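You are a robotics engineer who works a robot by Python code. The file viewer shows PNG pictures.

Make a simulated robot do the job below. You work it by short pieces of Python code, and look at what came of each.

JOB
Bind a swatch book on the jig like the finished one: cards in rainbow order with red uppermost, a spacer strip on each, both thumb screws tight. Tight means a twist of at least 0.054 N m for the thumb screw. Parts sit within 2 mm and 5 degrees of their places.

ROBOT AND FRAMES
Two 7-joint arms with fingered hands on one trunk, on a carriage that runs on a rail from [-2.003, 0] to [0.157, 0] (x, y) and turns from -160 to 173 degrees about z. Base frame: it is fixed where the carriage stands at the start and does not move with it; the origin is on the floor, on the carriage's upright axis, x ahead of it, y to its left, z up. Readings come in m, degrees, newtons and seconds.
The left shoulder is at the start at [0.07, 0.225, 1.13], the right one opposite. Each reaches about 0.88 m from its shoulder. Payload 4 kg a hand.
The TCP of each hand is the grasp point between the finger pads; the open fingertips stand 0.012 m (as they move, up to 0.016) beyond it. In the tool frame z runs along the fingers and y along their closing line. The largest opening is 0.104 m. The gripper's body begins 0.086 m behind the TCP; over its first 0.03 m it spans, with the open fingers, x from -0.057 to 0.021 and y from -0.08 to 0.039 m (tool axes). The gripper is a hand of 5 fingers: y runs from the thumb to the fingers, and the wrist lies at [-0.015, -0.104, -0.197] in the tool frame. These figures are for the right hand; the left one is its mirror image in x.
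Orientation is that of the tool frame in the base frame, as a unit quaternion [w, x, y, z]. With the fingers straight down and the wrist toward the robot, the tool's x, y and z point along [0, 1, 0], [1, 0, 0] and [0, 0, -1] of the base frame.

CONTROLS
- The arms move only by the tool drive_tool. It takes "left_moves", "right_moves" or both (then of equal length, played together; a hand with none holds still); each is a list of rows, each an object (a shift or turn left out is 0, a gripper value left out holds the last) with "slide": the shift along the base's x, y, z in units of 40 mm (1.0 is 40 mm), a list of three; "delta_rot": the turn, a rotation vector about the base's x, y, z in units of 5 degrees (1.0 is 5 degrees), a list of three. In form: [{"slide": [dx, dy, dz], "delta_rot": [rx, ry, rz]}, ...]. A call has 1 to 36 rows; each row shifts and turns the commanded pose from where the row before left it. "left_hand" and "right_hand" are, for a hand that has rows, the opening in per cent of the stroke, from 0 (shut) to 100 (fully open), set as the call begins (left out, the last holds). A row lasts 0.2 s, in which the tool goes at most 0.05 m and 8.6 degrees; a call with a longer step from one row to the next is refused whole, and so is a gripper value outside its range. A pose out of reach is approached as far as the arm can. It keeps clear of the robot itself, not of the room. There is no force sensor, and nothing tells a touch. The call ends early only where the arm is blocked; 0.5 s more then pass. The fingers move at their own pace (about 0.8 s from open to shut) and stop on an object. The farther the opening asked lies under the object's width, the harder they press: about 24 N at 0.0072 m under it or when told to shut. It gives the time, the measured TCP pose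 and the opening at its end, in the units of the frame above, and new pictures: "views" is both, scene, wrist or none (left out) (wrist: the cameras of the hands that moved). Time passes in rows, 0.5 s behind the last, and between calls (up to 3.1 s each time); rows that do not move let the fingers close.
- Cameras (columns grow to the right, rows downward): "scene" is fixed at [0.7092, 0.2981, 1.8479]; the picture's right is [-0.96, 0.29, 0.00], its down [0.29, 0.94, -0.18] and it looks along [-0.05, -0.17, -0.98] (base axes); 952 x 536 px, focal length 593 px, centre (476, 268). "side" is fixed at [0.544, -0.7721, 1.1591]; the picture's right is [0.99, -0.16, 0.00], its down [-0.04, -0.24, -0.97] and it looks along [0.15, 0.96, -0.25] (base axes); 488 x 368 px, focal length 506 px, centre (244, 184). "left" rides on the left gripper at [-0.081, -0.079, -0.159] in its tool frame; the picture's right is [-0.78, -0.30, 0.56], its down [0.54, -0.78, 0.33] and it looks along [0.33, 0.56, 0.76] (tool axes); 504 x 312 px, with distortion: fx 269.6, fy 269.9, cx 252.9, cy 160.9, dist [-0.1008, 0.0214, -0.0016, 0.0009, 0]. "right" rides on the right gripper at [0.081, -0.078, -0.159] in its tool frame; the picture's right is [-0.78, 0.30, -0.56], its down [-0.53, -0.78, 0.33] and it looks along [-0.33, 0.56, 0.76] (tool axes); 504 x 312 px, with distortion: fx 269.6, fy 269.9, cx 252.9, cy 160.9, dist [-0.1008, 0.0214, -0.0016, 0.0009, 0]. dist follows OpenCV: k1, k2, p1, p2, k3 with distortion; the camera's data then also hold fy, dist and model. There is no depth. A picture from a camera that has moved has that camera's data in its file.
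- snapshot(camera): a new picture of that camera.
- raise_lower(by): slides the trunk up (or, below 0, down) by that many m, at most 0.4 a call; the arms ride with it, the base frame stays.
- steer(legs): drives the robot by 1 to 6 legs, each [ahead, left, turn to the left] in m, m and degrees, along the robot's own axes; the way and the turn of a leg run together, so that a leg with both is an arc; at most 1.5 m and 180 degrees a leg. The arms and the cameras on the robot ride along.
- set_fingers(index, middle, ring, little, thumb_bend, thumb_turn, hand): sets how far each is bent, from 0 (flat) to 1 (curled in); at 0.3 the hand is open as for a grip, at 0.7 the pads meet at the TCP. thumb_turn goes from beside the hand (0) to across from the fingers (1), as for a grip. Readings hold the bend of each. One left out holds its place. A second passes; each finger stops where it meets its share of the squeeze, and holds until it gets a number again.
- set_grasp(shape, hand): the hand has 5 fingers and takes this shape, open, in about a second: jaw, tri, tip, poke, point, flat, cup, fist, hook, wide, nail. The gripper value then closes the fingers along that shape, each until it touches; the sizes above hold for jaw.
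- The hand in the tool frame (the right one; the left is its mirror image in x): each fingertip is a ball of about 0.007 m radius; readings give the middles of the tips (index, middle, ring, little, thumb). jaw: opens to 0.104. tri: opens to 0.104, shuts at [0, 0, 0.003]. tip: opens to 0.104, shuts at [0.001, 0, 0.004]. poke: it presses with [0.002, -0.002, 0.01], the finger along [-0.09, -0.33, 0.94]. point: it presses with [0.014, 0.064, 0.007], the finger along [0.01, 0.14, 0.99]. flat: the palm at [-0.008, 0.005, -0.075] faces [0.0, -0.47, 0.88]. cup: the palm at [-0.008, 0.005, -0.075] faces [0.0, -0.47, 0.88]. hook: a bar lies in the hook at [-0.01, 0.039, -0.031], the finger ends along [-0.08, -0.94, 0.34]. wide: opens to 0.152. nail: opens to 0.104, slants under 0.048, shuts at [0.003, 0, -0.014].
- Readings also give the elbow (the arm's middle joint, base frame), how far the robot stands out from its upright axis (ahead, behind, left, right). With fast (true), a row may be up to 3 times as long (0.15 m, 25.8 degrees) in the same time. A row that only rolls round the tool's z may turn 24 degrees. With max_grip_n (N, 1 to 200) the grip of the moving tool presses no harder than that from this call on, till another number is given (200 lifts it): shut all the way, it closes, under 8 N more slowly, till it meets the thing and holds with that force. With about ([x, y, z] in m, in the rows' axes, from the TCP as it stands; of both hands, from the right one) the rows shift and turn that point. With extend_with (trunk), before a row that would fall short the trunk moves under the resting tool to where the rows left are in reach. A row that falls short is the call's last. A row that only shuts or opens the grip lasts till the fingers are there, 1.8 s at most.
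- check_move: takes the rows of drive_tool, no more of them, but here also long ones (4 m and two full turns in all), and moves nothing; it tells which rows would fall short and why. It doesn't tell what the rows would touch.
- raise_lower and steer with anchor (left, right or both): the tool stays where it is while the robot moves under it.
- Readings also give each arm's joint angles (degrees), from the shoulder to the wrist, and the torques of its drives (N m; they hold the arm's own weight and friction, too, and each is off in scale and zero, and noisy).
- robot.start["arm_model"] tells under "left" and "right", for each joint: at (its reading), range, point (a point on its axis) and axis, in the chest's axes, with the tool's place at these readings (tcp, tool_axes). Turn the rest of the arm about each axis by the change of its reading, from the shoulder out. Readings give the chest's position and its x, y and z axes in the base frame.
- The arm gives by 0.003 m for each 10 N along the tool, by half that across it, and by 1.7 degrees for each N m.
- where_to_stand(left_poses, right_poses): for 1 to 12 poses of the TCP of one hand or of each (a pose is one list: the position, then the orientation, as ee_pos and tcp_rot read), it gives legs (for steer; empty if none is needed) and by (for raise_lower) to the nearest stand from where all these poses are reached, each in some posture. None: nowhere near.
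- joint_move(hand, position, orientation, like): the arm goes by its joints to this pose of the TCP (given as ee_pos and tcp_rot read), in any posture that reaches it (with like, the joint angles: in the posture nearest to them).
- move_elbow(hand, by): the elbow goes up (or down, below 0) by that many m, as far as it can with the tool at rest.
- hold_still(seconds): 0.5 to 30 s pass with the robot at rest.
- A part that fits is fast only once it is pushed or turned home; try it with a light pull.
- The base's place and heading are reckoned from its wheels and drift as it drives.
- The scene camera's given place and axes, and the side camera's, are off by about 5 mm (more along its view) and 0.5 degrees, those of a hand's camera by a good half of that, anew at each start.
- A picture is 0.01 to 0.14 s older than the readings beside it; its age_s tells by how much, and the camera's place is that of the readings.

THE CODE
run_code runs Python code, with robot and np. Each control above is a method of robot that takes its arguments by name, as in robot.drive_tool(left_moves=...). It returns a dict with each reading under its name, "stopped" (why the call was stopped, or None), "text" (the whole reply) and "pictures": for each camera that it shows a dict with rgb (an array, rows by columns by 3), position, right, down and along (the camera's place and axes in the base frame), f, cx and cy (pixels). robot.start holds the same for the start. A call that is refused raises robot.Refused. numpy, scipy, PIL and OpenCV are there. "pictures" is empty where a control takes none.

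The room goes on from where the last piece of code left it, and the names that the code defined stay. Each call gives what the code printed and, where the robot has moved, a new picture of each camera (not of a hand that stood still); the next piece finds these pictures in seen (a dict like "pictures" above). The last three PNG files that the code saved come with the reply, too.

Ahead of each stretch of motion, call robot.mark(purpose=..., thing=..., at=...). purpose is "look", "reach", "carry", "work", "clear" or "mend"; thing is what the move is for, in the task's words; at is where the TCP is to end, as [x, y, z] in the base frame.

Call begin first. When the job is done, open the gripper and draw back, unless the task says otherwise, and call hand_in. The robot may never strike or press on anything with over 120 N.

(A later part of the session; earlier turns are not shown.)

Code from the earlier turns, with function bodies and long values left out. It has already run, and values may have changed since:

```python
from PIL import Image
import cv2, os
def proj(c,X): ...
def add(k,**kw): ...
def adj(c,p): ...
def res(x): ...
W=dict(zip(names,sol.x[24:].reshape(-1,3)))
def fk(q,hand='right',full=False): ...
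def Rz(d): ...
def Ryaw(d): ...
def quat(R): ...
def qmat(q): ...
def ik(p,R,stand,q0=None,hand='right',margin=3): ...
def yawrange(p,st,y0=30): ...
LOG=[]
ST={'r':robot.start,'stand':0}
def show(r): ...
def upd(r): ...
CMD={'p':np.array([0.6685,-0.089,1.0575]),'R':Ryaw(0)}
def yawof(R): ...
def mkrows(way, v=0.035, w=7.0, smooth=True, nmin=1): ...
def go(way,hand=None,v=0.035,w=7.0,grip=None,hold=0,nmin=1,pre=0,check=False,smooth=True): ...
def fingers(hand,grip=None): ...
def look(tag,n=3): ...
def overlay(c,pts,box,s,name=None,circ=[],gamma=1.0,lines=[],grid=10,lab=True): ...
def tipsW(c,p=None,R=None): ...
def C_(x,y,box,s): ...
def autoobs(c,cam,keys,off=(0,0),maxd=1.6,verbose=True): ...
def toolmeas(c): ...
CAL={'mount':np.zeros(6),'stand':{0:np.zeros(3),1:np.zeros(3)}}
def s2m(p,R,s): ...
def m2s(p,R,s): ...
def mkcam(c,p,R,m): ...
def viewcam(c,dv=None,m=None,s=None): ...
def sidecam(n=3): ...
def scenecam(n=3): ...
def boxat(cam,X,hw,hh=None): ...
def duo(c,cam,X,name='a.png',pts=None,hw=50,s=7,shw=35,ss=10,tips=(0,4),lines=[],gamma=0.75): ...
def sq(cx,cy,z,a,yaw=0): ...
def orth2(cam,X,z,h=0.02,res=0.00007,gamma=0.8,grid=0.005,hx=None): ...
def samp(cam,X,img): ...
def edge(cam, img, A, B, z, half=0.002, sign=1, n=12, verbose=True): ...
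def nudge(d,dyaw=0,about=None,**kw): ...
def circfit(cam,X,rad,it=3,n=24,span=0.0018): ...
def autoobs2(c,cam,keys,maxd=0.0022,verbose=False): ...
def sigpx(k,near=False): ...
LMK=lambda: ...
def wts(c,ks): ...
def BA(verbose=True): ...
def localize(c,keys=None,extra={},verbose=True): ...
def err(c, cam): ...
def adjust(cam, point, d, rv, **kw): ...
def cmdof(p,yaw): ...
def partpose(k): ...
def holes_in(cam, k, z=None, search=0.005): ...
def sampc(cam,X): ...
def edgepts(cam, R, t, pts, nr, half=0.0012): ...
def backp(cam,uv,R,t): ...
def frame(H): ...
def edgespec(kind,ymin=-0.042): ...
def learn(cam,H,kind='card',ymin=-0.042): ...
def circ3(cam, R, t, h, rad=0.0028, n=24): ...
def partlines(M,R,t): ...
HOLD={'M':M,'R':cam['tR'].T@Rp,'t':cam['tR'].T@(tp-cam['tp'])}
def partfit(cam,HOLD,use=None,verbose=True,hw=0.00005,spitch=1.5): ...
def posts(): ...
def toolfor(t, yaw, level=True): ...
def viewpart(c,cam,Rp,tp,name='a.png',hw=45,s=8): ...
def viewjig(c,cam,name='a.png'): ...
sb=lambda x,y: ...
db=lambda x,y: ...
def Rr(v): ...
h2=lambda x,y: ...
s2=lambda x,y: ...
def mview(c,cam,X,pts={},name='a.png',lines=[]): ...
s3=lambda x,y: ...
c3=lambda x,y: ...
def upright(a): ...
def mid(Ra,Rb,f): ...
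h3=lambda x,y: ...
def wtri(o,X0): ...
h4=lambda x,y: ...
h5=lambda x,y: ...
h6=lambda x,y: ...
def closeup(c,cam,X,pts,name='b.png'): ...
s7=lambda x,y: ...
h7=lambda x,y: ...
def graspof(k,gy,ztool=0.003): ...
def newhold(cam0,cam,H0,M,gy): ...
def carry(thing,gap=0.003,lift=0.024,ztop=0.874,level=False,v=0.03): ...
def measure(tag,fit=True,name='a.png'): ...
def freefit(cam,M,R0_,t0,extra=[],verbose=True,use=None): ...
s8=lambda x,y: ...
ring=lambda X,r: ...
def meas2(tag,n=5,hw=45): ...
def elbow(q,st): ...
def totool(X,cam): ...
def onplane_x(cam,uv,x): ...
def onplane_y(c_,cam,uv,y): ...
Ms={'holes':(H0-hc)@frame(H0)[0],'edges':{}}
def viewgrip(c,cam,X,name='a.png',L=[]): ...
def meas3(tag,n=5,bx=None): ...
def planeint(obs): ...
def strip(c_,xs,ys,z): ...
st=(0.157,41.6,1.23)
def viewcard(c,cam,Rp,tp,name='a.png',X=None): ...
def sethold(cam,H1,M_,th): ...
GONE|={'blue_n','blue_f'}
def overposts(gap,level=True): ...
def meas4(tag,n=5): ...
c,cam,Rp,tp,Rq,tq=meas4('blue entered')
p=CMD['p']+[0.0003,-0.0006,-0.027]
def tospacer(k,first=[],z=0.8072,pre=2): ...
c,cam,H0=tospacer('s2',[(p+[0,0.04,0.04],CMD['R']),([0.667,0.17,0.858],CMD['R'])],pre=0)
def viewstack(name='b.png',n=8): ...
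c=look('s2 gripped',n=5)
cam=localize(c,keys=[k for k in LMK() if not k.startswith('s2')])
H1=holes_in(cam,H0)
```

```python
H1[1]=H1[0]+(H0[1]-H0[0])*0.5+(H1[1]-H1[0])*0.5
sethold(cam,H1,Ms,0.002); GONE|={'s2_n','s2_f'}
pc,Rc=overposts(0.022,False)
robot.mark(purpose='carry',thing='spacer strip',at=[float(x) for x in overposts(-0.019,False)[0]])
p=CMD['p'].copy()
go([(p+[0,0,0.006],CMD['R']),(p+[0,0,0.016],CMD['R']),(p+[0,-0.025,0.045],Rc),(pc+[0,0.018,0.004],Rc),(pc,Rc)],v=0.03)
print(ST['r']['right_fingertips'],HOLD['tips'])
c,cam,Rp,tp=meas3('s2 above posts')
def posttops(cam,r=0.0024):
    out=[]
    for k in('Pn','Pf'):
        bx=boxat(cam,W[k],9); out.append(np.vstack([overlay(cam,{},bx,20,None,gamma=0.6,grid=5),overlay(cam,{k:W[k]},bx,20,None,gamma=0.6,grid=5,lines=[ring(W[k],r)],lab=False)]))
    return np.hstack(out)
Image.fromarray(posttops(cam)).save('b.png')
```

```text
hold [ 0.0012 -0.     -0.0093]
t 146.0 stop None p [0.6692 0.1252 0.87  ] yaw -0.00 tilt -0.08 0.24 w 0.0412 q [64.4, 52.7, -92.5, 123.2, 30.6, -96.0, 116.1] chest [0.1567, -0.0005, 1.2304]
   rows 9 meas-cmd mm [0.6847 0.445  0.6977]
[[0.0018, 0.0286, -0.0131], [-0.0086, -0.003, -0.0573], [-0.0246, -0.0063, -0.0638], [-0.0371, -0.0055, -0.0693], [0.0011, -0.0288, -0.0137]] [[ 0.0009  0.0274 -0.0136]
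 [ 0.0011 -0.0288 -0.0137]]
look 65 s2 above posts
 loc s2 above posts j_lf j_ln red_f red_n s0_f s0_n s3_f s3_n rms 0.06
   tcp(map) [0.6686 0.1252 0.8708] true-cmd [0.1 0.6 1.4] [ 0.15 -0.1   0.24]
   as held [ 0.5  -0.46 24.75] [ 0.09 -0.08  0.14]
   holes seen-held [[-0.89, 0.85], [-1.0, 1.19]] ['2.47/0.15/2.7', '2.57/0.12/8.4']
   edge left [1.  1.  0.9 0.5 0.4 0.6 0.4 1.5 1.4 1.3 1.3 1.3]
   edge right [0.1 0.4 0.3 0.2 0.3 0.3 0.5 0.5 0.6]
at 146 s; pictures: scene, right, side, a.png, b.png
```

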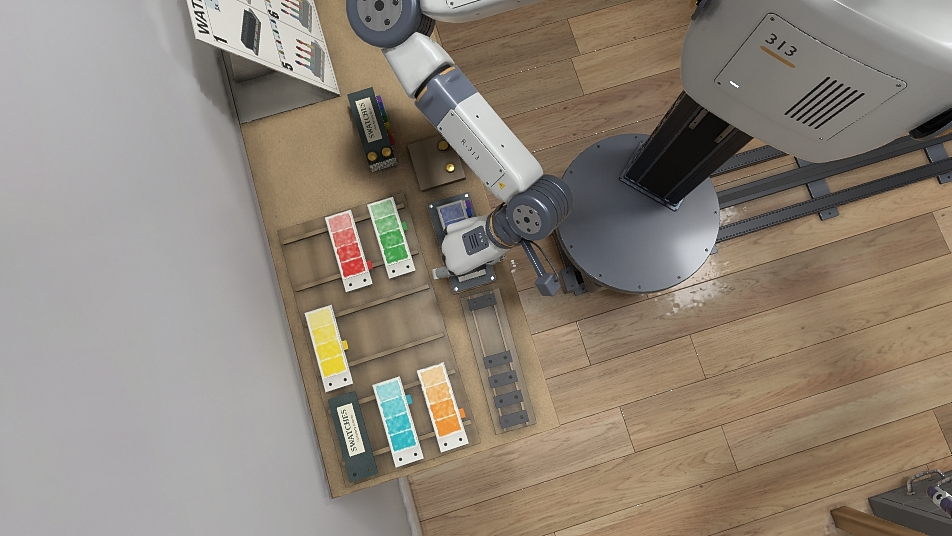

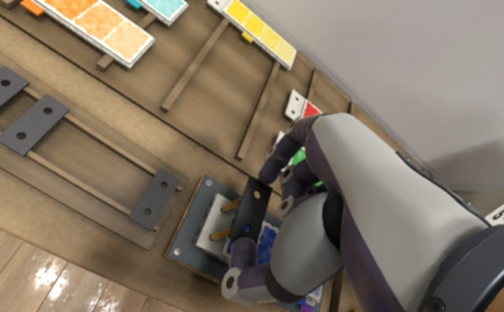

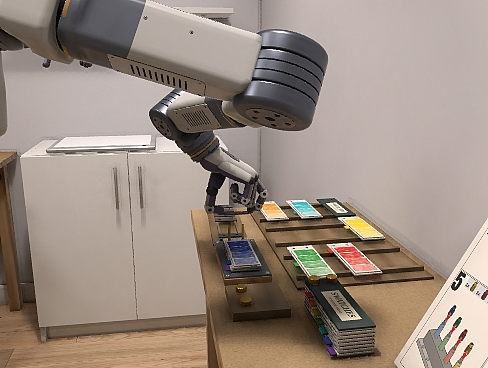

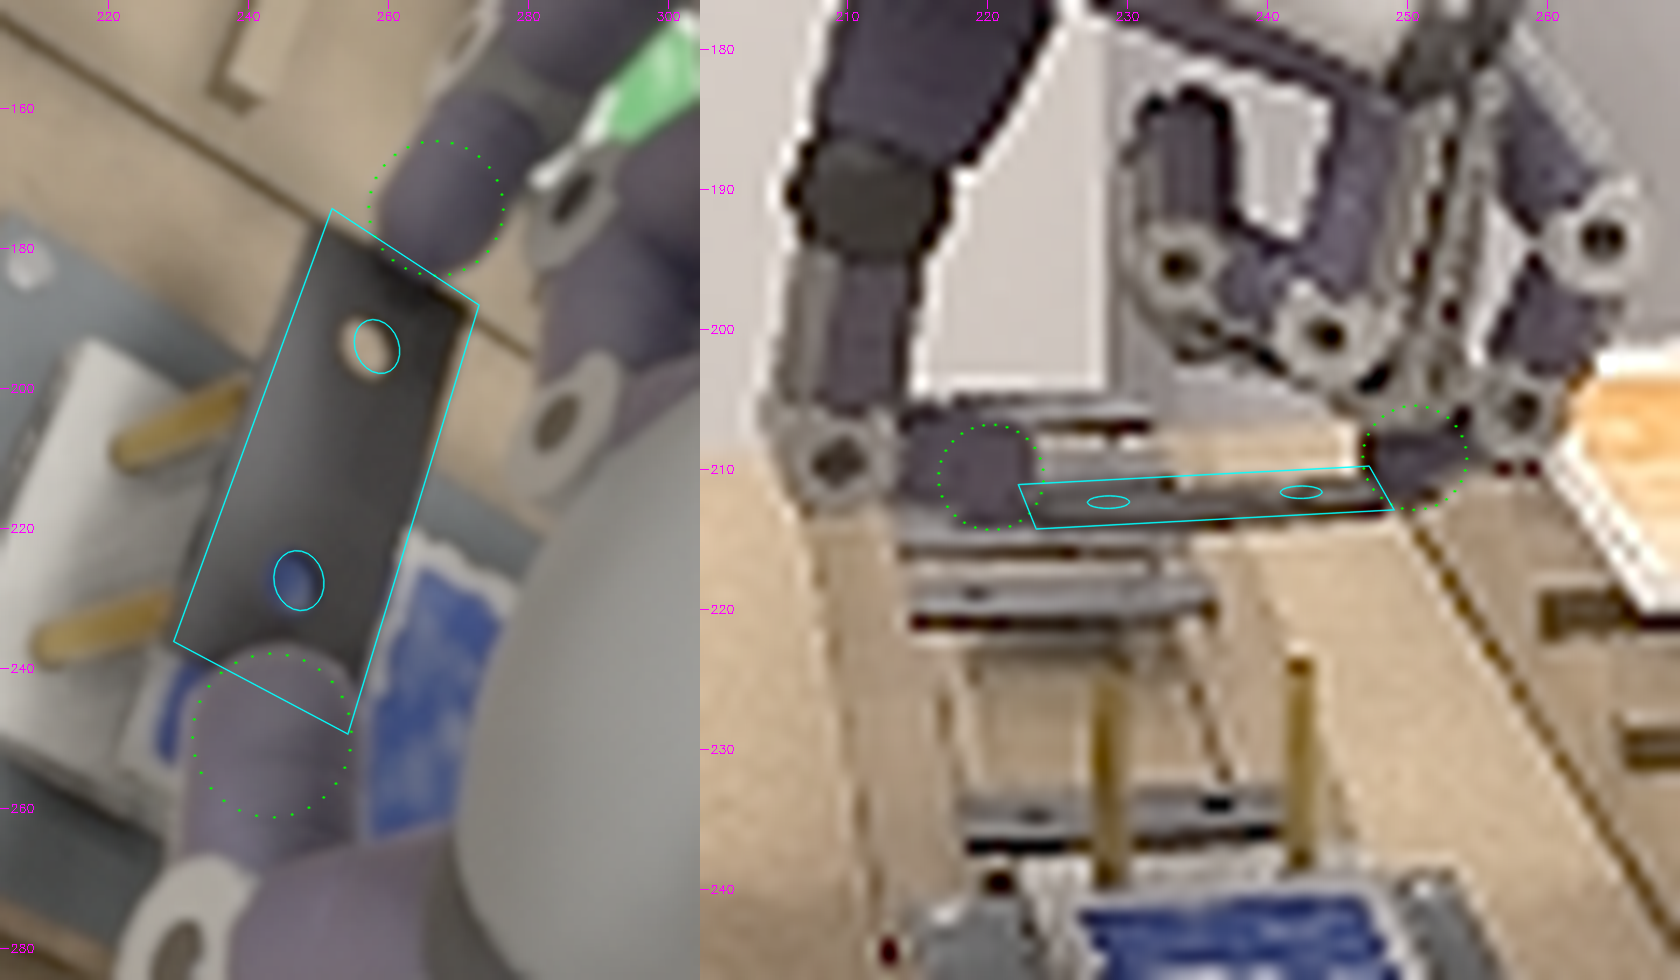

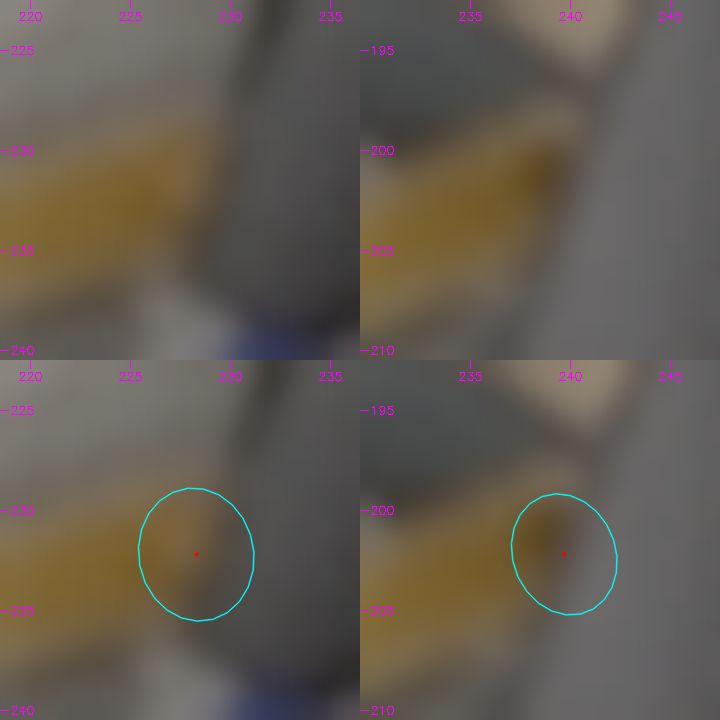

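```python
def shaftoff(c_,X0,zs):
    # sideways offset (m) of a brass shaft from the upright line under X0, and the ground direction in which it is measured
    d=X0[:2]-c_['position'][:2]; n=np.array([d[1],-d[0],0])/np.linalg.norm(d); s=np.arange(-0.0045,0.00451,0.0001); out=[]
    for z in zs:
        P=np.array([X0[0],X0[1],z])+s[:,None]*n; uv=proj(c_,P).astype(np.float32)
        v=cv2.remap(c_['rgb'].astype(np.float32),uv[None,:,0],uv[None,:,1],cv2.INTER_CUBIC)[0]
        y=(v[:,0]+v[:,1]-2*v[:,2])/(v.sum(1)+60); bg=np.where(s<0,y[:6].mean(),y[-6:].mean()); pk=y[25:-25].max()
        w=np.clip(((y-bg)/np.maximum(pk-bg,1e-3)-0.3)/0.4,0,1); out.append(((w*s).sum()/max(w.sum(),1e-6),pk-bg.max()))
    return np.array(out),n[:2]
ZB=0.811; P0={k:W[k].copy() for k in('Pn','Pf')}
def postfit(cams,zs,verbose=True):
    res={}
    for k in('Pn','Pf'):
        A=[np.eye(2)/0.0008]; b=[np.zeros(2)]; txt=''
        for c_,sig,zz in cams:
            o,n=shaftoff(c_,P0[k],zz); f=(zz-ZB)/(P0[k][2]-ZB); ok=o[:,1]>0.04
            if ok.sum()<3: txt+=' none'; continue
            m=np.median(o[ok,0]/f[ok]); A.append(n[None]/sig); b.append([m/sig]); txt+=' %.2f~%.2f along %s;'%(1000*m,1000*np.std(o[ok,0]/f[ok]),np.round(n,2))
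        res[k]=np.linalg.lstsq(np.vstack(A),np.concatenate(b),rcond=None)[0]
        if verbose: print('   ',k,np.round(1000*res[k],2),txt)
    return res
sd=sidecam(8); zs=np.arange(0.840,0.8525,0.001)
postfit([(cam,0.0002,zs),(sd,0.0003,zs)],zs)
print('earlier'); postfit([(viewcam(LOG[57]),0.0002,zs),(dict(sd,rgb=LOG[57]['side']),0.0003,zs)],zs)
```

```text
Pn [-0.28  0.67]  -0.25~0.06 along [-0.78 -0.62]; -0.50~0.32 along [ 0.99 -0.12];
    Pf [0.71 0.35]  -0.77~0.07 along [-0.66 -0.75]; 0.69~0.10 along [ 0.99 -0.15];
earlier
    Pn [-0.67  1.35]  -0.45~0.08 along [-0.77 -0.64]; -1.11~0.63 along [ 0.99 -0.12];
    Pf [0.13 0.57]  -0.55~0.07 along [-0.66 -0.75]; -0.01~0.12 along [ 0.99 -0.15];
at 146 s; pictures: none, as the robot has not moved
```

```python
PC=(P0['Pn']+P0['Pf'])/2+[0.00035,0.0004,0]
HOLD['R']=cam['tR'].T@Rr([0,1.0,0])@Rp; HOLD['t']=cam['tR'].T@(tp+[-0.0002,0.0003,-0.0015]-cam['tp'])
nudge([0.0005,0.0003,-0.0188],nmin=4)
c,cam,Rp,tp=meas3('s2 near tips')
```

```text
t 147.1 stop None p [0.6702 0.1267 0.851 ] yaw -0.08 tilt 0.08 0.08 w 0.0412 q [62.4, 52.0, -93.3, 121.0, 28.5, -94.2, 116.6] chest [0.1567, -0.0003, 1.2304]
   rows 4 meas-cmd mm [1.1847 1.645  0.4977]
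look 66 s2 near tips
 loc s2 near tips j_lf j_ln red_f red_n s0_f s0_n s3_f s3_n rms 0.07
   tcp(map) [0.6697 0.1256 0.8512] true-cmd [0.7 0.6 0.7] [ 0.04 -0.04  0.13]
   as held [ 1.07 -0.2   3.65] [-0.01  0.98  0.03]
   holes seen-held [[0.68, -0.74], [0.84, 0.25]] ['2.70/0.51/1.3', '2.17/0.32/6.9']
   edge left [ 0.5  0.6  0.6 -0.2 -0.4 -0.3  0.2  0.2  0.   0.2  0.3  0.3]
   edge right [-0.8 -0.8 -0.8 -0.8 -0.8 -0.8 -0.7 -0.6 -0.5]
at 147 s; pictures: scene, right, side, a.png
```

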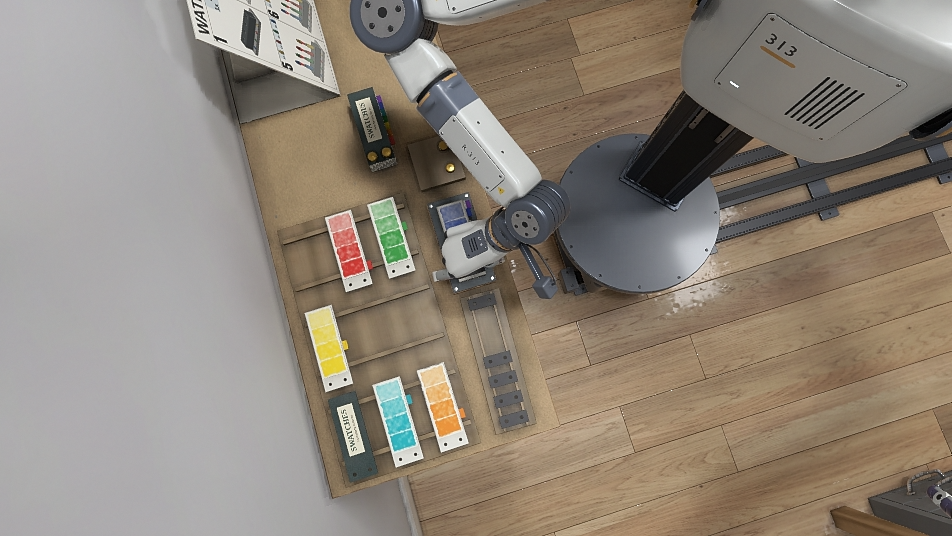

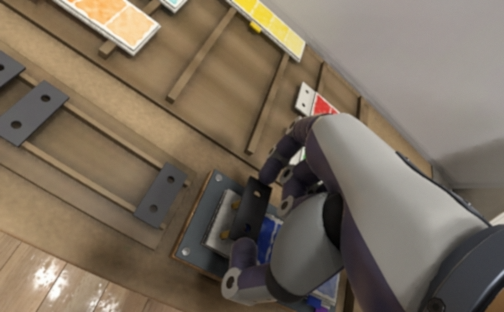

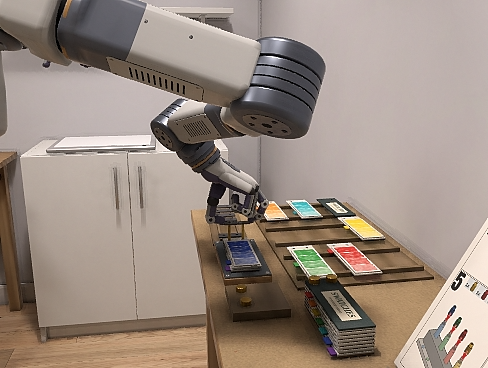

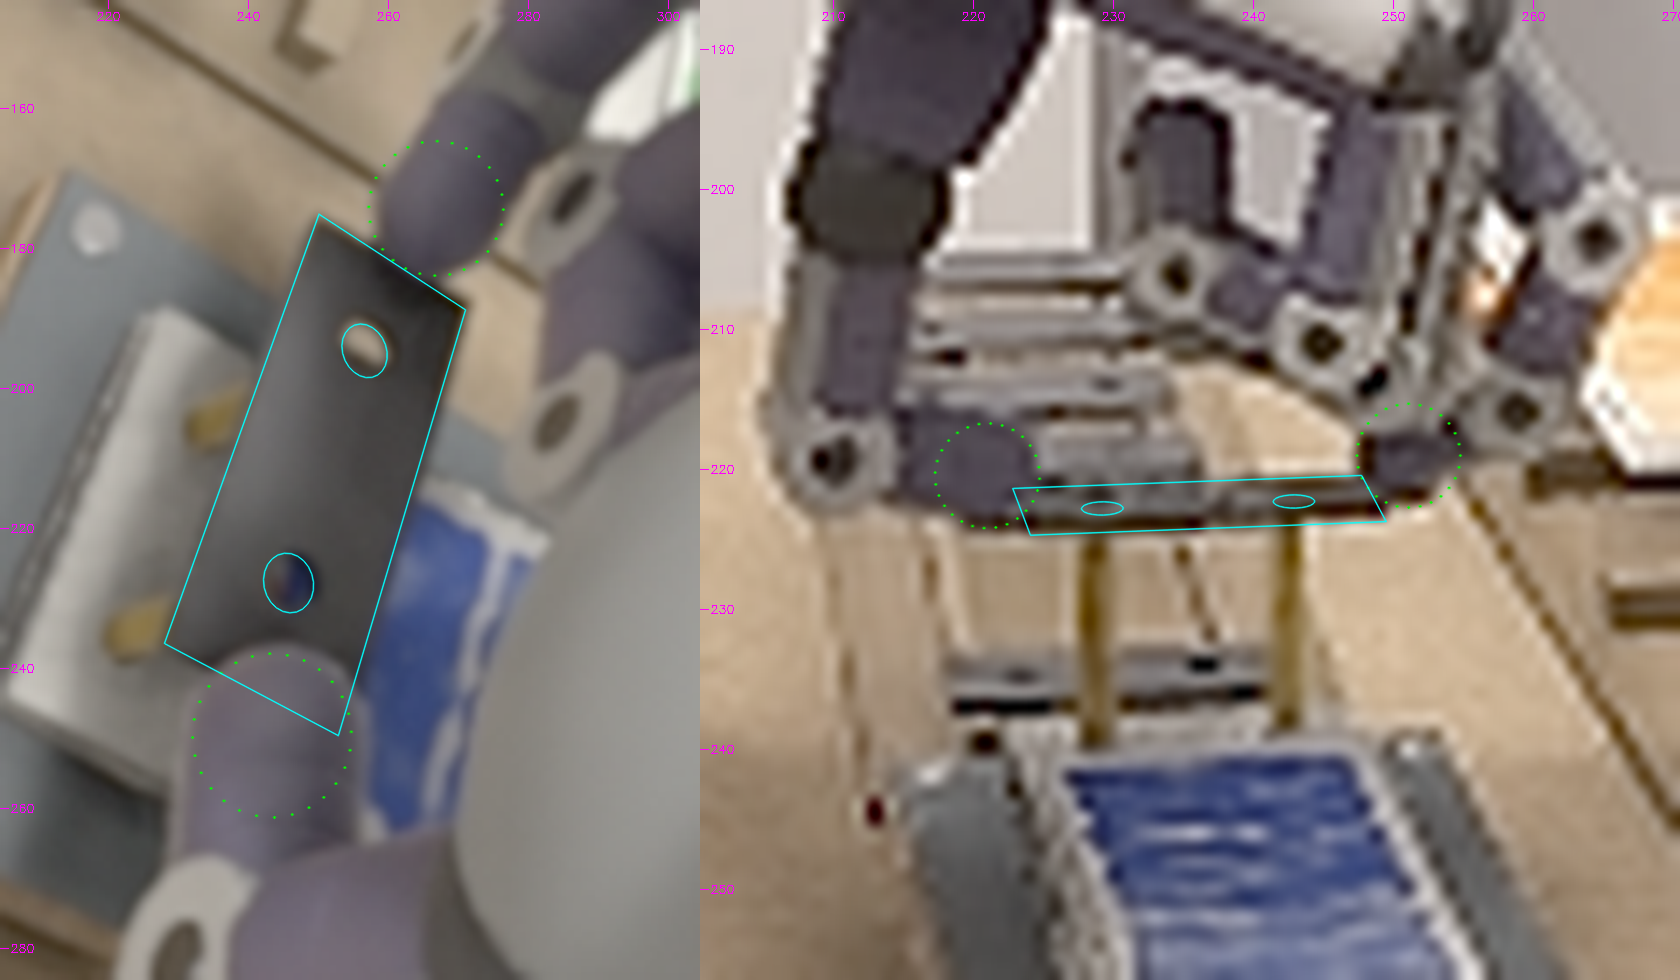

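```python
HOLD['t']=cam['tR'].T@(tp+[0.0001,-0.0003,0.0005]-cam['tp'])
p=CMD['p'].copy(); go([(p+[-0.0007,0.00035,-0.0008],CMD['R']),(p+[-0.0007,0.00035,-0.009],CMD['R'])],nmin=4)
print(ST['r']['right_fingertips'])
c,cam,Rp,tp=meas3('s2 entered')
```

```text
t 148.2 stop None p [0.6699 0.1249 0.8426] yaw -0.08 tilt -0.08 0.24 w 0.0415 q [61.4, 51.5, -93.7, 120.3, 27.4, -93.6, 117.1] chest [0.1567, -0.0004, 1.2304]
   rows 4 meas-cmd mm [ 1.5847 -0.505   1.0977]
[[0.0018, 0.0286, -0.0131], [-0.0086, -0.003, -0.0573], [-0.0244, -0.0052, -0.0641], [-0.0371, -0.0055, -0.0693], [0.0019, -0.0298, -0.0141]]
look 67 s2 entered
 loc s2 entered j_lf j_ln red_f red_n s0_f s0_n s3_f s3_n rms 0.06
   tcp(map) [0.6681 0.1257 0.8425] true-cmd [-0.2  0.4  1. ] [ 0.1  -0.06  0.16]
   as held [-0.48 -0.38 -4.54] [0.04 0.97 0.06]
   holes seen-held [[0.87, -0.41], [0.52, 0.3]] ['3.00/0.48/1.9', '2.69/0.48/1.0']
   edge left [1.3 1.4 0.9 0.7 0.4 0.7 0.5 1.3 1.3 1.  1.3 0.9]
   edge right [ 0.   0.  -0.1 -0.2 -0.2 -0.2 -0.   0.   0.1]
at 148 s; pictures: scene, right, side, a.png
```

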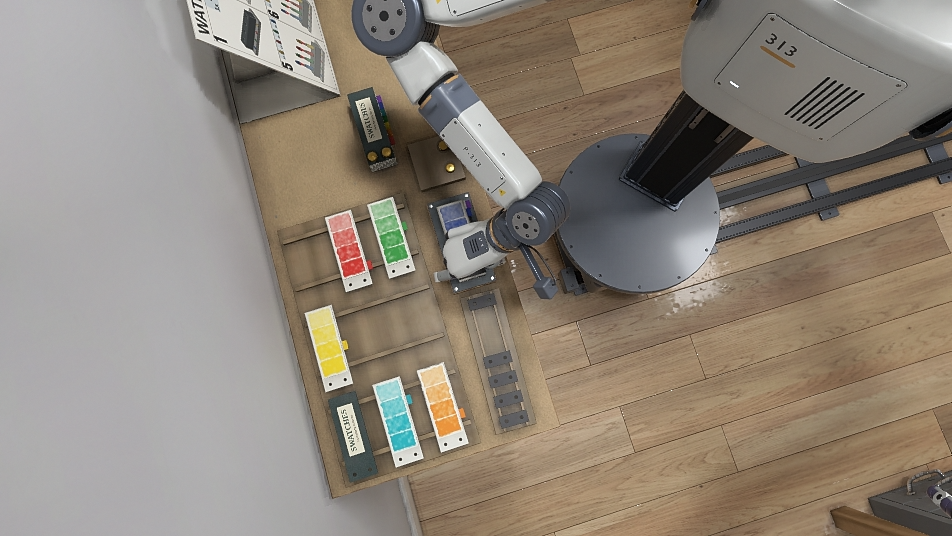

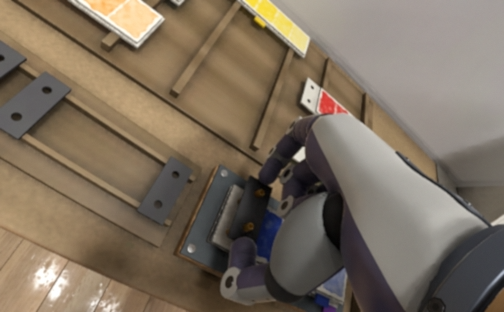

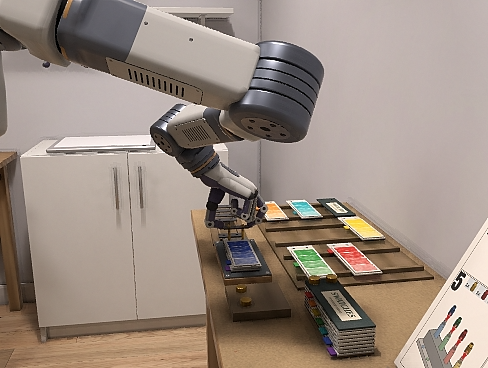

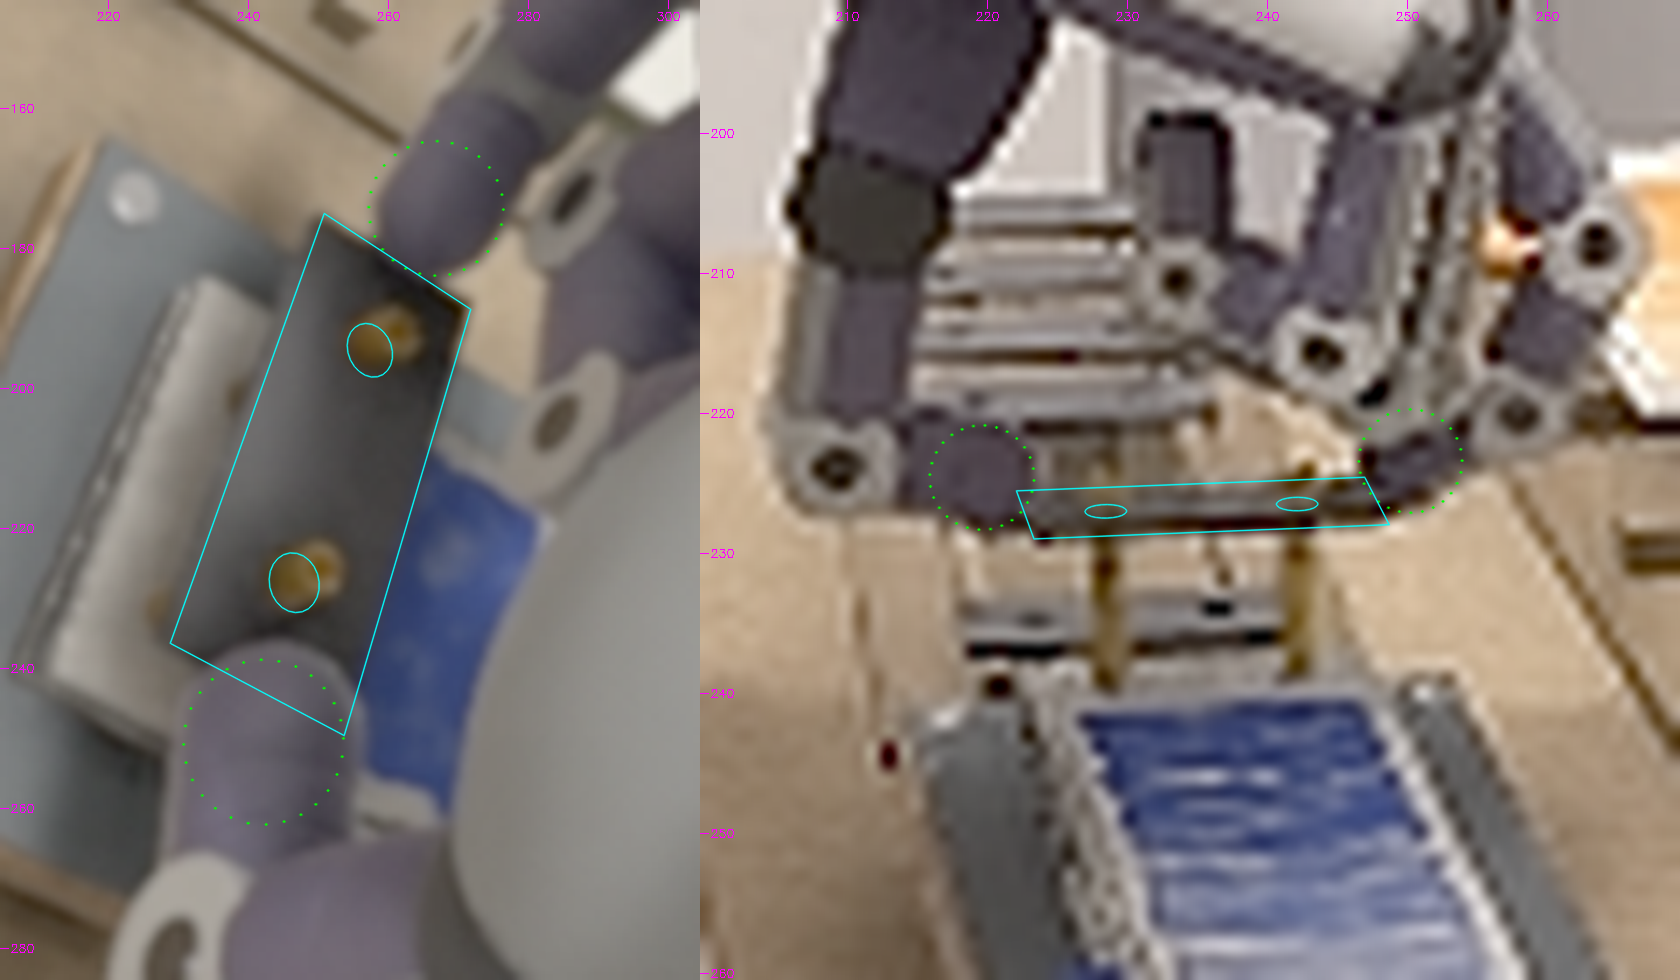

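```python
def setdown(thing,dz,dxy=(0,0),up=0.034,hand=50):
    p=CMD['p']+[dxy[0],dxy[1],-dz]
    go((p,CMD['R']),nmin=max(2,int(np.ceil(dz/0.0055))))
    robot.mark(purpose='clear',thing=thing,at=[float(x) for x in p+[0,0,up]])
    go((p+[0,0,up],CMD['R']),hand=hand,pre=2,v=0.015)
    c=look(thing+' placed',n=5); cam=localize(c); sd=sidecam(6); pts={k:P0[k] for k in P0}
    res=postfit([(cam,0.0002,zs),(sd,0.0004,zs)],zs)
    a=overlay(cam,pts,boxat(cam,PC+[0,-0.012,-0.015],55),7,None,gamma=0.7,grid=20,lines=[ring(P0[k],0.0024) for k in P0],lab=False); b=overlay(sd,pts,(210,210,280,280),11,None,gamma=0.8,lab=False)
    Image.fromarray(np.hstack([a,b])).save('a.png'); Image.fromarray(posttops(cam)).save('b.png'); return c,cam,res
c,cam,res=setdown('spacer strip',0.013,(0.0002,0.0002))
def cardgrasp(k,gy):
    hb,yb=partpose(k); g=hb+Rz(yb)@[0.0006,gy-0.0012,0]; g[2]=0.8081; return g,yb
g,yb=cardgrasp('cyan',-0.0595); print(g,yb)
go([(g+[0,0,0.03],yb),(g,yb)],check=True); print(ik(g,Ryaw(yb),st,ST['r']['right_joint angles']))
```

```text
t 149.1 stop None p [0.6674 0.124  0.8302] yaw -0.08 tilt 0.08 0.08 w 0.0415 q [60.0, 50.9, -94.2, 118.8, 26.0, -92.4, 117.6] chest [0.1567, -0.0004, 1.2304]
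   rows 3 meas-cmd mm [-1.1153 -1.605   1.6977]
t 150.9 stop None p [0.6688 0.1259 0.8638] yaw -0.08 tilt -0.08 0.24 w 0.0529 q [63.7, 52.3, -92.9, 122.3, 29.9, -95.4, 116.4] chest [0.1566, -0.0004, 1.2302]
   rows 5 meas-cmd mm [0.2847 0.295  1.2977]
look 68 spacer strip placed
 loc spacer strip placed j_lf j_ln red_f red_n s0_f s0_n s3_f s3_n rms 0.08
   tcp(map) [0.6685 0.1262 0.8634] true-cmd [-0.   0.7  0.9] [ 0.08 -0.08  0.15]
    Pn [-0.29  0.65]  -0.23~0.07 along [-0.79 -0.62]; -0.61~0.12 along [ 0.99 -0.12];
    Pf [0.31 0.67]  -0.76~0.09 along [-0.67 -0.74]; 0.14~0.16 along [ 0.99 -0.15];
[0.8583 0.3301 0.8081] 0.7850946960263063
every row is in reach
right fingertips at the last pose, as now bent (base frame): [[0.891, 0.331, 0.819], [0.855, 0.321, 0.857], [0.852, 0.305, 0.865], [0.851, 0.293, 0.871], [0.824, 0.331, 0.821]]
(array([ 68.5496,  14.8432, -88.7718,  42.5473,  39.6784, -63.7227,  85.3907]), np.float64(1.5284613149495703e-05))
at 151 s; pictures: scene, right, side, a.png, b.png
```

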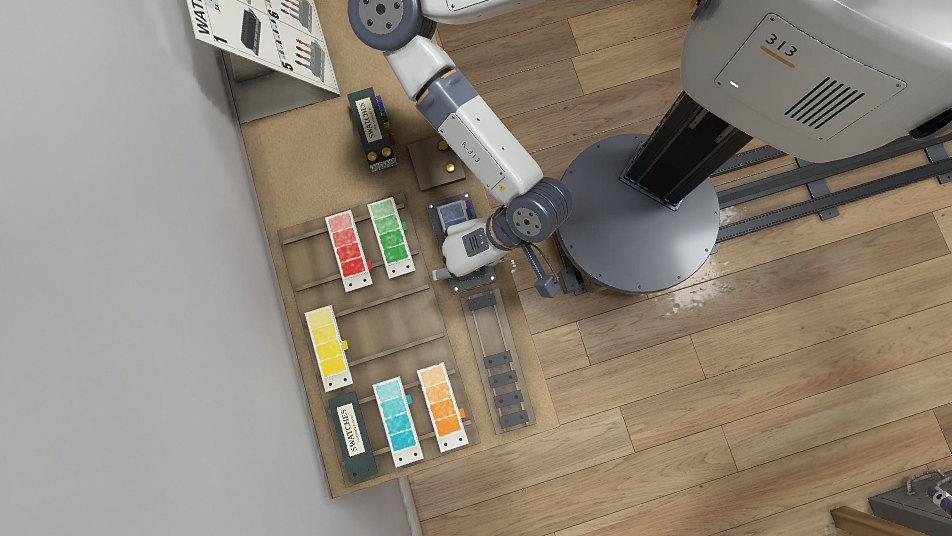

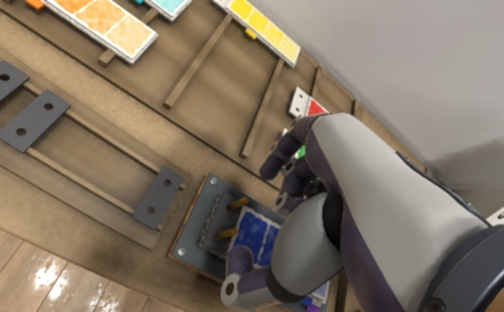

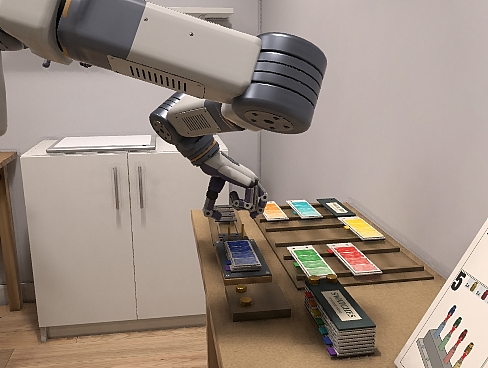

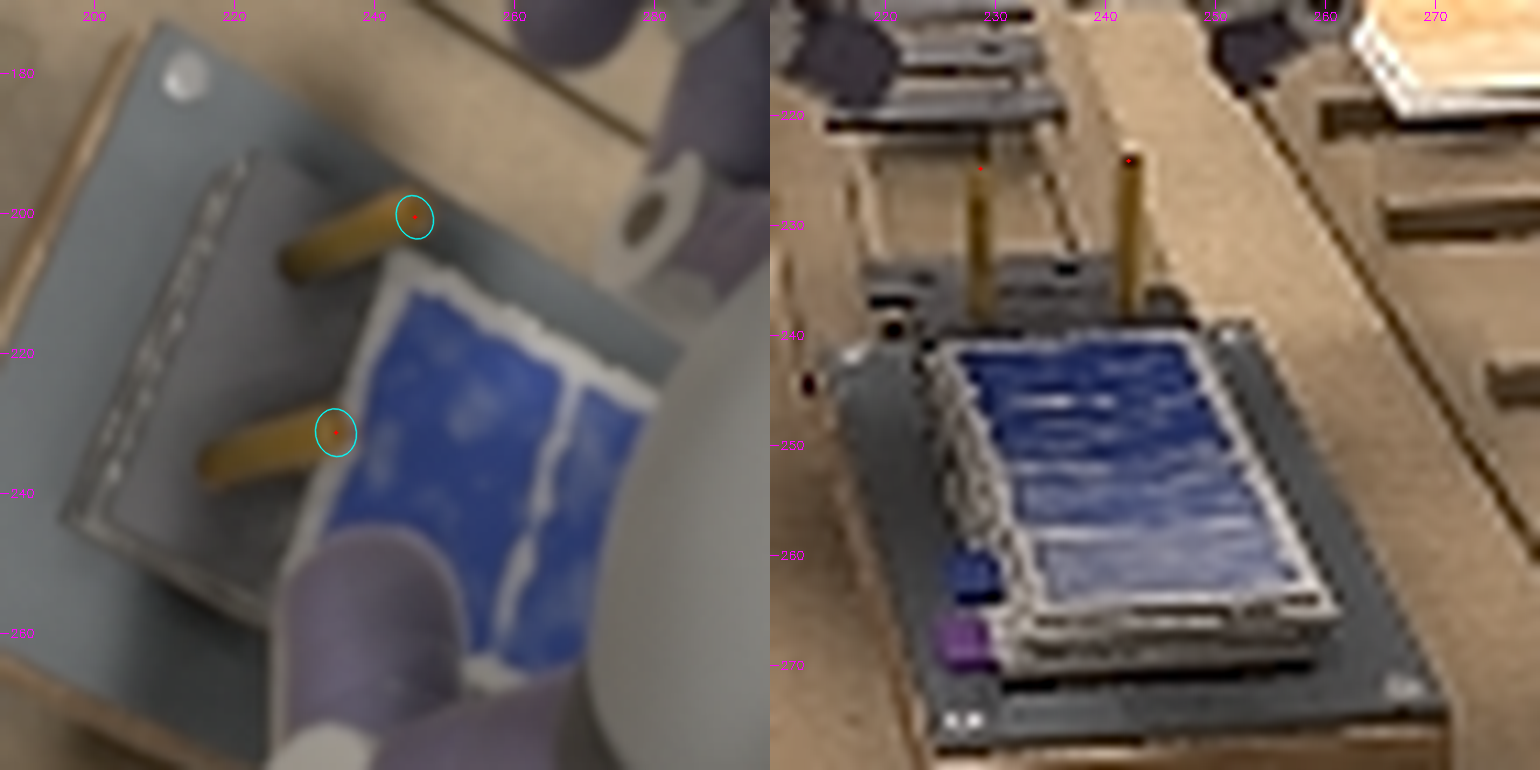

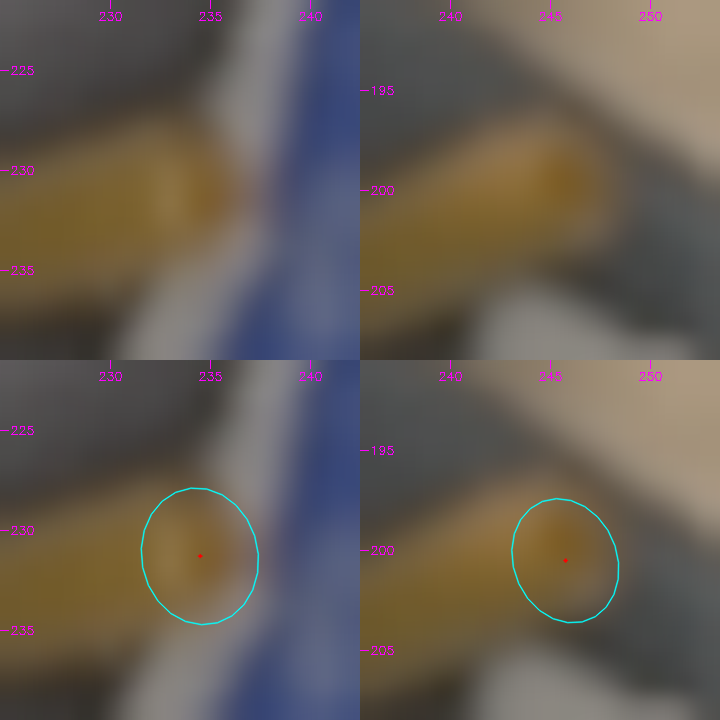

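```python
PC=(P0['Pn']+P0['Pf'])/2+[0.0002,0.00045,0]
def tocard(k,gy,zmid=0.868,back=0.0):
    g,yb=cardgrasp(k,gy); pc,Rc=cmdof(g,yb); pc=pc-[0,0.0006,0.0006]
    robot.mark(purpose='reach',thing=k+(' card' if k!='front' else ' cover'),at=[float(x) for x in pc])
    h=pc+[-back,0,0.018]; p=CMD['p']; u=(h-p)*[1,1,0]; u/=np.linalg.norm(u)
    go([((p+h)/2*[1,1,0]+[0,0,zmid],Rc),(h-0.008*u+[0,0,0.016],Rc),(h+[0,0,0.005],Rc),(h,Rc)],v=0.04)
    c=look('hover '+k,n=5); cam=localize(c); H0=holes_in(cam,k); M_=learn(cam,H0); viewcard(c,cam,*frame(H0)); return c,cam,H0,M_
GY=-0.0595
c,cam,H0,Mc=tocard('cyan',GY)
```

```text
t 153.7 stop None p [0.8586 0.33   0.8264] yaw 0.97 tilt -0.00 0.16 w 0.0529 q [69.4, 16.6, -86.7, 46.2, 38.9, -66.4, 84.8] chest [0.1559, 0.0004, 1.2292]
   rows 11 meas-cmd mm [0.239 0.407 0.9  ]
look 69 hover cyan
 loc hover cyan cyan_f cyan_n front_f orange_f rms 0.11
   tcp(map) [0.8575 0.3315 0.8261] true-cmd [-0.8  2.   0.6] [ 0.14 -0.07  0.29]
   hole [0.844  0.3907 0.8175] r 2.58 e 0.05 con 17.6
   hole [0.87   0.3911 0.8175] r 2.58 e 0.04 con 16.5
   spacing 25.99 yaw 1.00
   edge far 24.25 mm slope 0.08 deg rms 0.12
   edge near -24.32 mm slope 0.13 deg rms 0.08
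   edge end 10.17 mm slope -0.08 deg rms 0.03
at 154 s; pictures: scene, right, side, a.png
```

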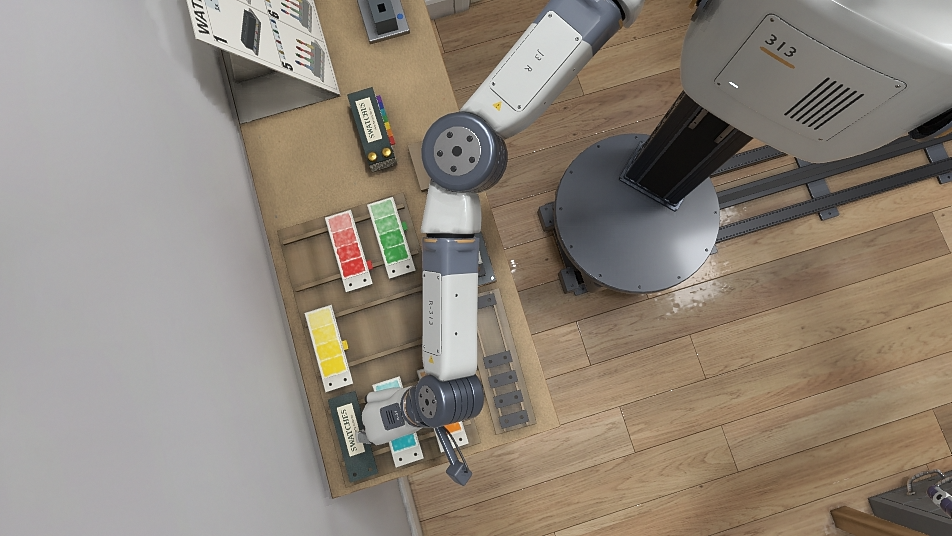

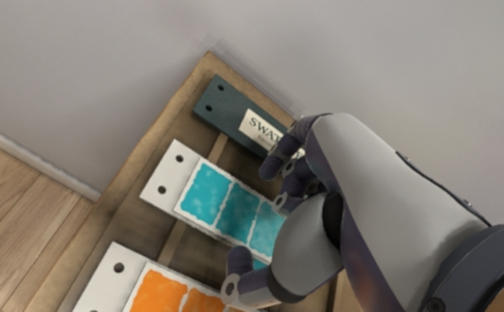

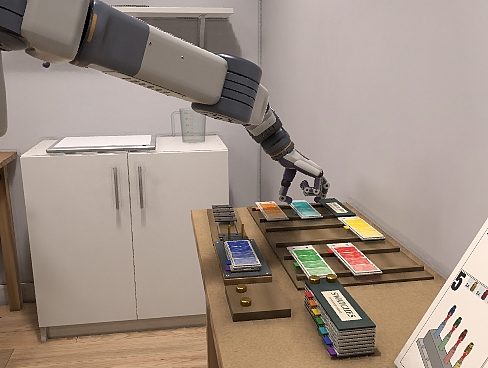

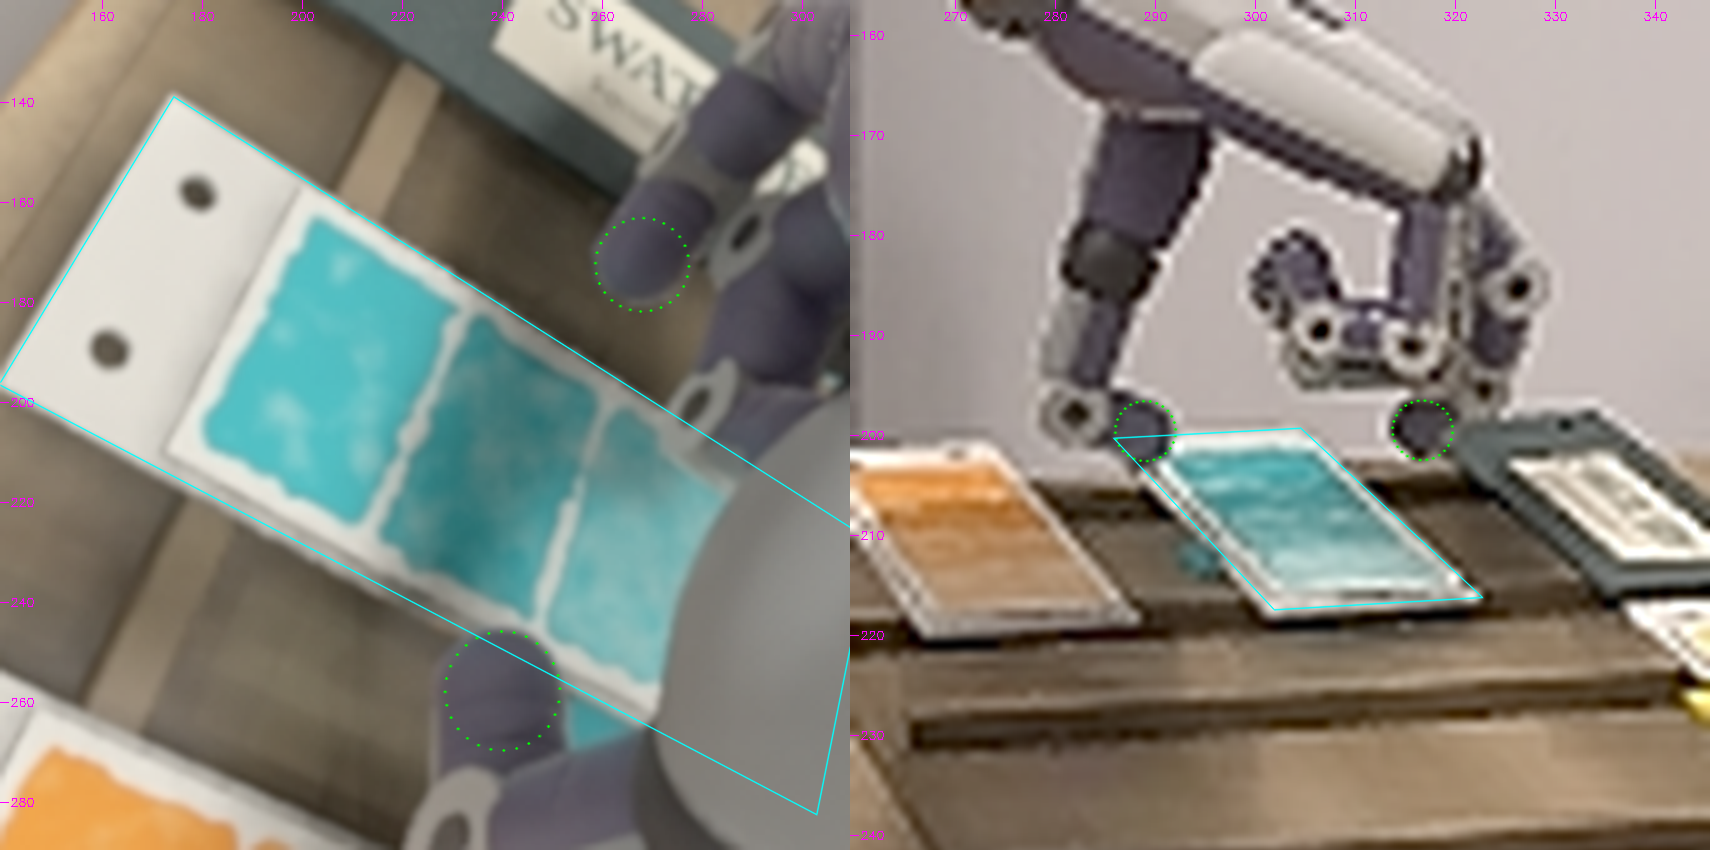

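```python
HF=holes_in(cam,[W['front_f']-[0.026,0.0004,0],W['front_f']]); W['front_n']=HF[0].copy(); W['front_f']=HF[1].copy()
def graspcard(k,cam,H0,gy,dx=0.0006,z=0.8080):
    Rh,hc=frame(H0); yw=np.degrees(np.arctan2(Rh[1,0],Rh[0,0])); tgt=hc+Rh@[dx,gy-0.0012,0]; tgt[2]=z
    pc,R1=cmdof(tgt,yw-0.1); off=0.6*(m2s(cam['tp'],cam['tR'],CAL['stand'][ST['stand']])[0]-CMD['p'])+0.4*np.array([0,0.0009,0.0003])
    go([(pc-off+[0,0,0.010],R1),(pc-off,R1)],nmin=4)
    c=look('at '+k,n=4); cam=localize(c); e=1000*(cam['tp']-tgt); H1=holes_in(cam,H0); print('   off mm',np.round(e,2),'card moved',np.round(1000*(H1-H0)[:,:2],2).tolist())
    if abs(e[0])>1.8 or not -1.5<e[2]<1.0 or np.abs(H1-H0).max()>0.001:
        viewcard(c,cam,*frame(H1)); raise RuntimeError('check the pose')
    return shutcard(k,H0)
def shutcard(k,H0):
    fingers(0,5); GONE.update({k+'_n',k+'_f'})
    c=look(k+' gripped',n=4); cam=localize(c); H1=holes_in(cam,H0); sethold(cam,H1,Mc,0.0022)
    if not 0.039<ST['r']['right_width']<0.0455: viewcard(c,cam,*frame(H1)); raise RuntimeError('check the grip')
    return c,cam
def carrycard(k,gap=0.0065):
    pc,Rc=overposts(gap); robot.mark(purpose='carry',thing=k+(' card' if k!='front' else ' cover'),at=[float(x) for x in overposts(-0.02)[0]])
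    p=CMD['p'].copy(); u=(pc-p)*[1,1,0]; u/=np.linalg.norm(u)
    go([(p+[-0.0003,0,0.006],CMD['R']),(p+[-0.001,0,0.016],CMD['R']),(p+0.022*u+[0,0,0.045],Rc),((p+pc)/2*[1,1,0]+[0,0,0.872],Rc),(pc-0.005*u+[0,0,0.013],Rc),(pc+[0,0,0.006],Rc),(pc,Rc)],v=0.038)
    print(ST['r']['right_fingertips']); return meas4(k+' over posts')
c,cam=graspcard('cyan',cam,H0,GY)
c,cam,Rp,tp,Rq,tq=carrycard('cyan')
```

```text
hole [0.9222 0.392  0.818 ] r 2.63 e 0.05 con 5.0
   hole [0.9482 0.3924 0.818 ] r 2.69 e 0.05 con 4.7
   spacing 26.00 yaw 0.90
t 154.9 stop None p [0.8581 0.3302 0.8069] yaw 1.13 tilt 0.08 0.24 w 0.0529 q [67.8, 15.2, -86.6, 43.0, 38.0, -64.0, 84.7] chest [0.1559, 0.0002, 1.2292]
   rows 4 meas-cmd mm [-1.0625  1.4785 -0.6097]
look 70 at cyan
 loc at cyan cyan_f cyan_n front_f orange_f rms 0.12
   tcp(map) [0.8582 0.3298 0.8072] true-cmd [-1.   1.1 -0.3] [ 0.15 -0.01  0.25]
   hole [0.8441 0.3907 0.8175] r 2.63 e 0.03 con 19.5
   hole [0.8701 0.3911 0.8175] r 2.55 e 0.03 con 19.2
   spacing 25.97 yaw 0.81
   off mm [-0.49 -0.43 -0.81] card moved [[0.11, 0.05], [0.09, -0.04]]
t 156.0 stop None p [0.8583 0.3303 0.8074] yaw 0.89 tilt -0.00 0.16 w 0.0439 q [67.8, 15.2, -86.6, 43.1, 38.0, -64.0, 84.7] chest [0.1559, 0.0002, 1.2293]
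   tips [[0.0015, 0.0294, -0.0139], [-0.0082, -0.0026, -0.0523], [-0.0253, -0.007, -0.0598], [-0.0356, -0.0082, -0.0662], [0.0012, -0.0279, -0.0156]] [0.62, 0.96, 0.98, 0.99, 0.42, 1.0]
look 71 cyan gripped
 loc cyan gripped front_f orange_f rms 0.03
   tcp(map) [0.8583 0.3298 0.8076] true-cmd [-0.9  1.2  0.1] [ 0.14 -0.01  0.24]
   hole [0.8453 0.3905 0.8175] r 2.62 e 0.05 con 19.9
   hole [0.8713 0.391  0.8175] r 2.54 e 0.03 con 19.6
   spacing 26.03 yaw 1.20
   hold [ 0.061   0.0013 -0.0097]
t 159.3 stop None p [0.6674 0.0667 0.8547] yaw 0.00 tilt 0.24 0.41 w 0.0433 q [61.1, 62.8, -94.9, 129.1, 25.9, -90.8, 116.7] chest [0.156, -0.0011, 1.2273]
   rows 15 meas-cmd mm [0.1466 1.243  1.2558]
[[0.0004, 0.0297, -0.0134], [-0.0087, -0.0022, -0.0564], [-0.025, -0.0053, -0.0642], [-0.0373, -0.0059, -0.07], [0.0012, -0.0279, -0.0156]]
look 72 cyan over posts
 loc cyan over posts green_f green_n j_lf j_ln red_f red_n s0_f s0_n rms 0.11
   tcp(map) [0.6677 0.0661 0.8538] true-cmd [0.5 0.7 0.4] [0.17 0.18 0.23]
   as held [ 0.64 -0.28  8.54] [0.17 0.18 0.13]
   part at [0.6634 0.1282 0.874 ] rot [  2.49 -30.62   1.71] [] ['2.38/0.09', '3.31/0.58']
   as seen [-4.83  0.94 18.63]
at 159 s; pictures: scene, right, side, a.png
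```

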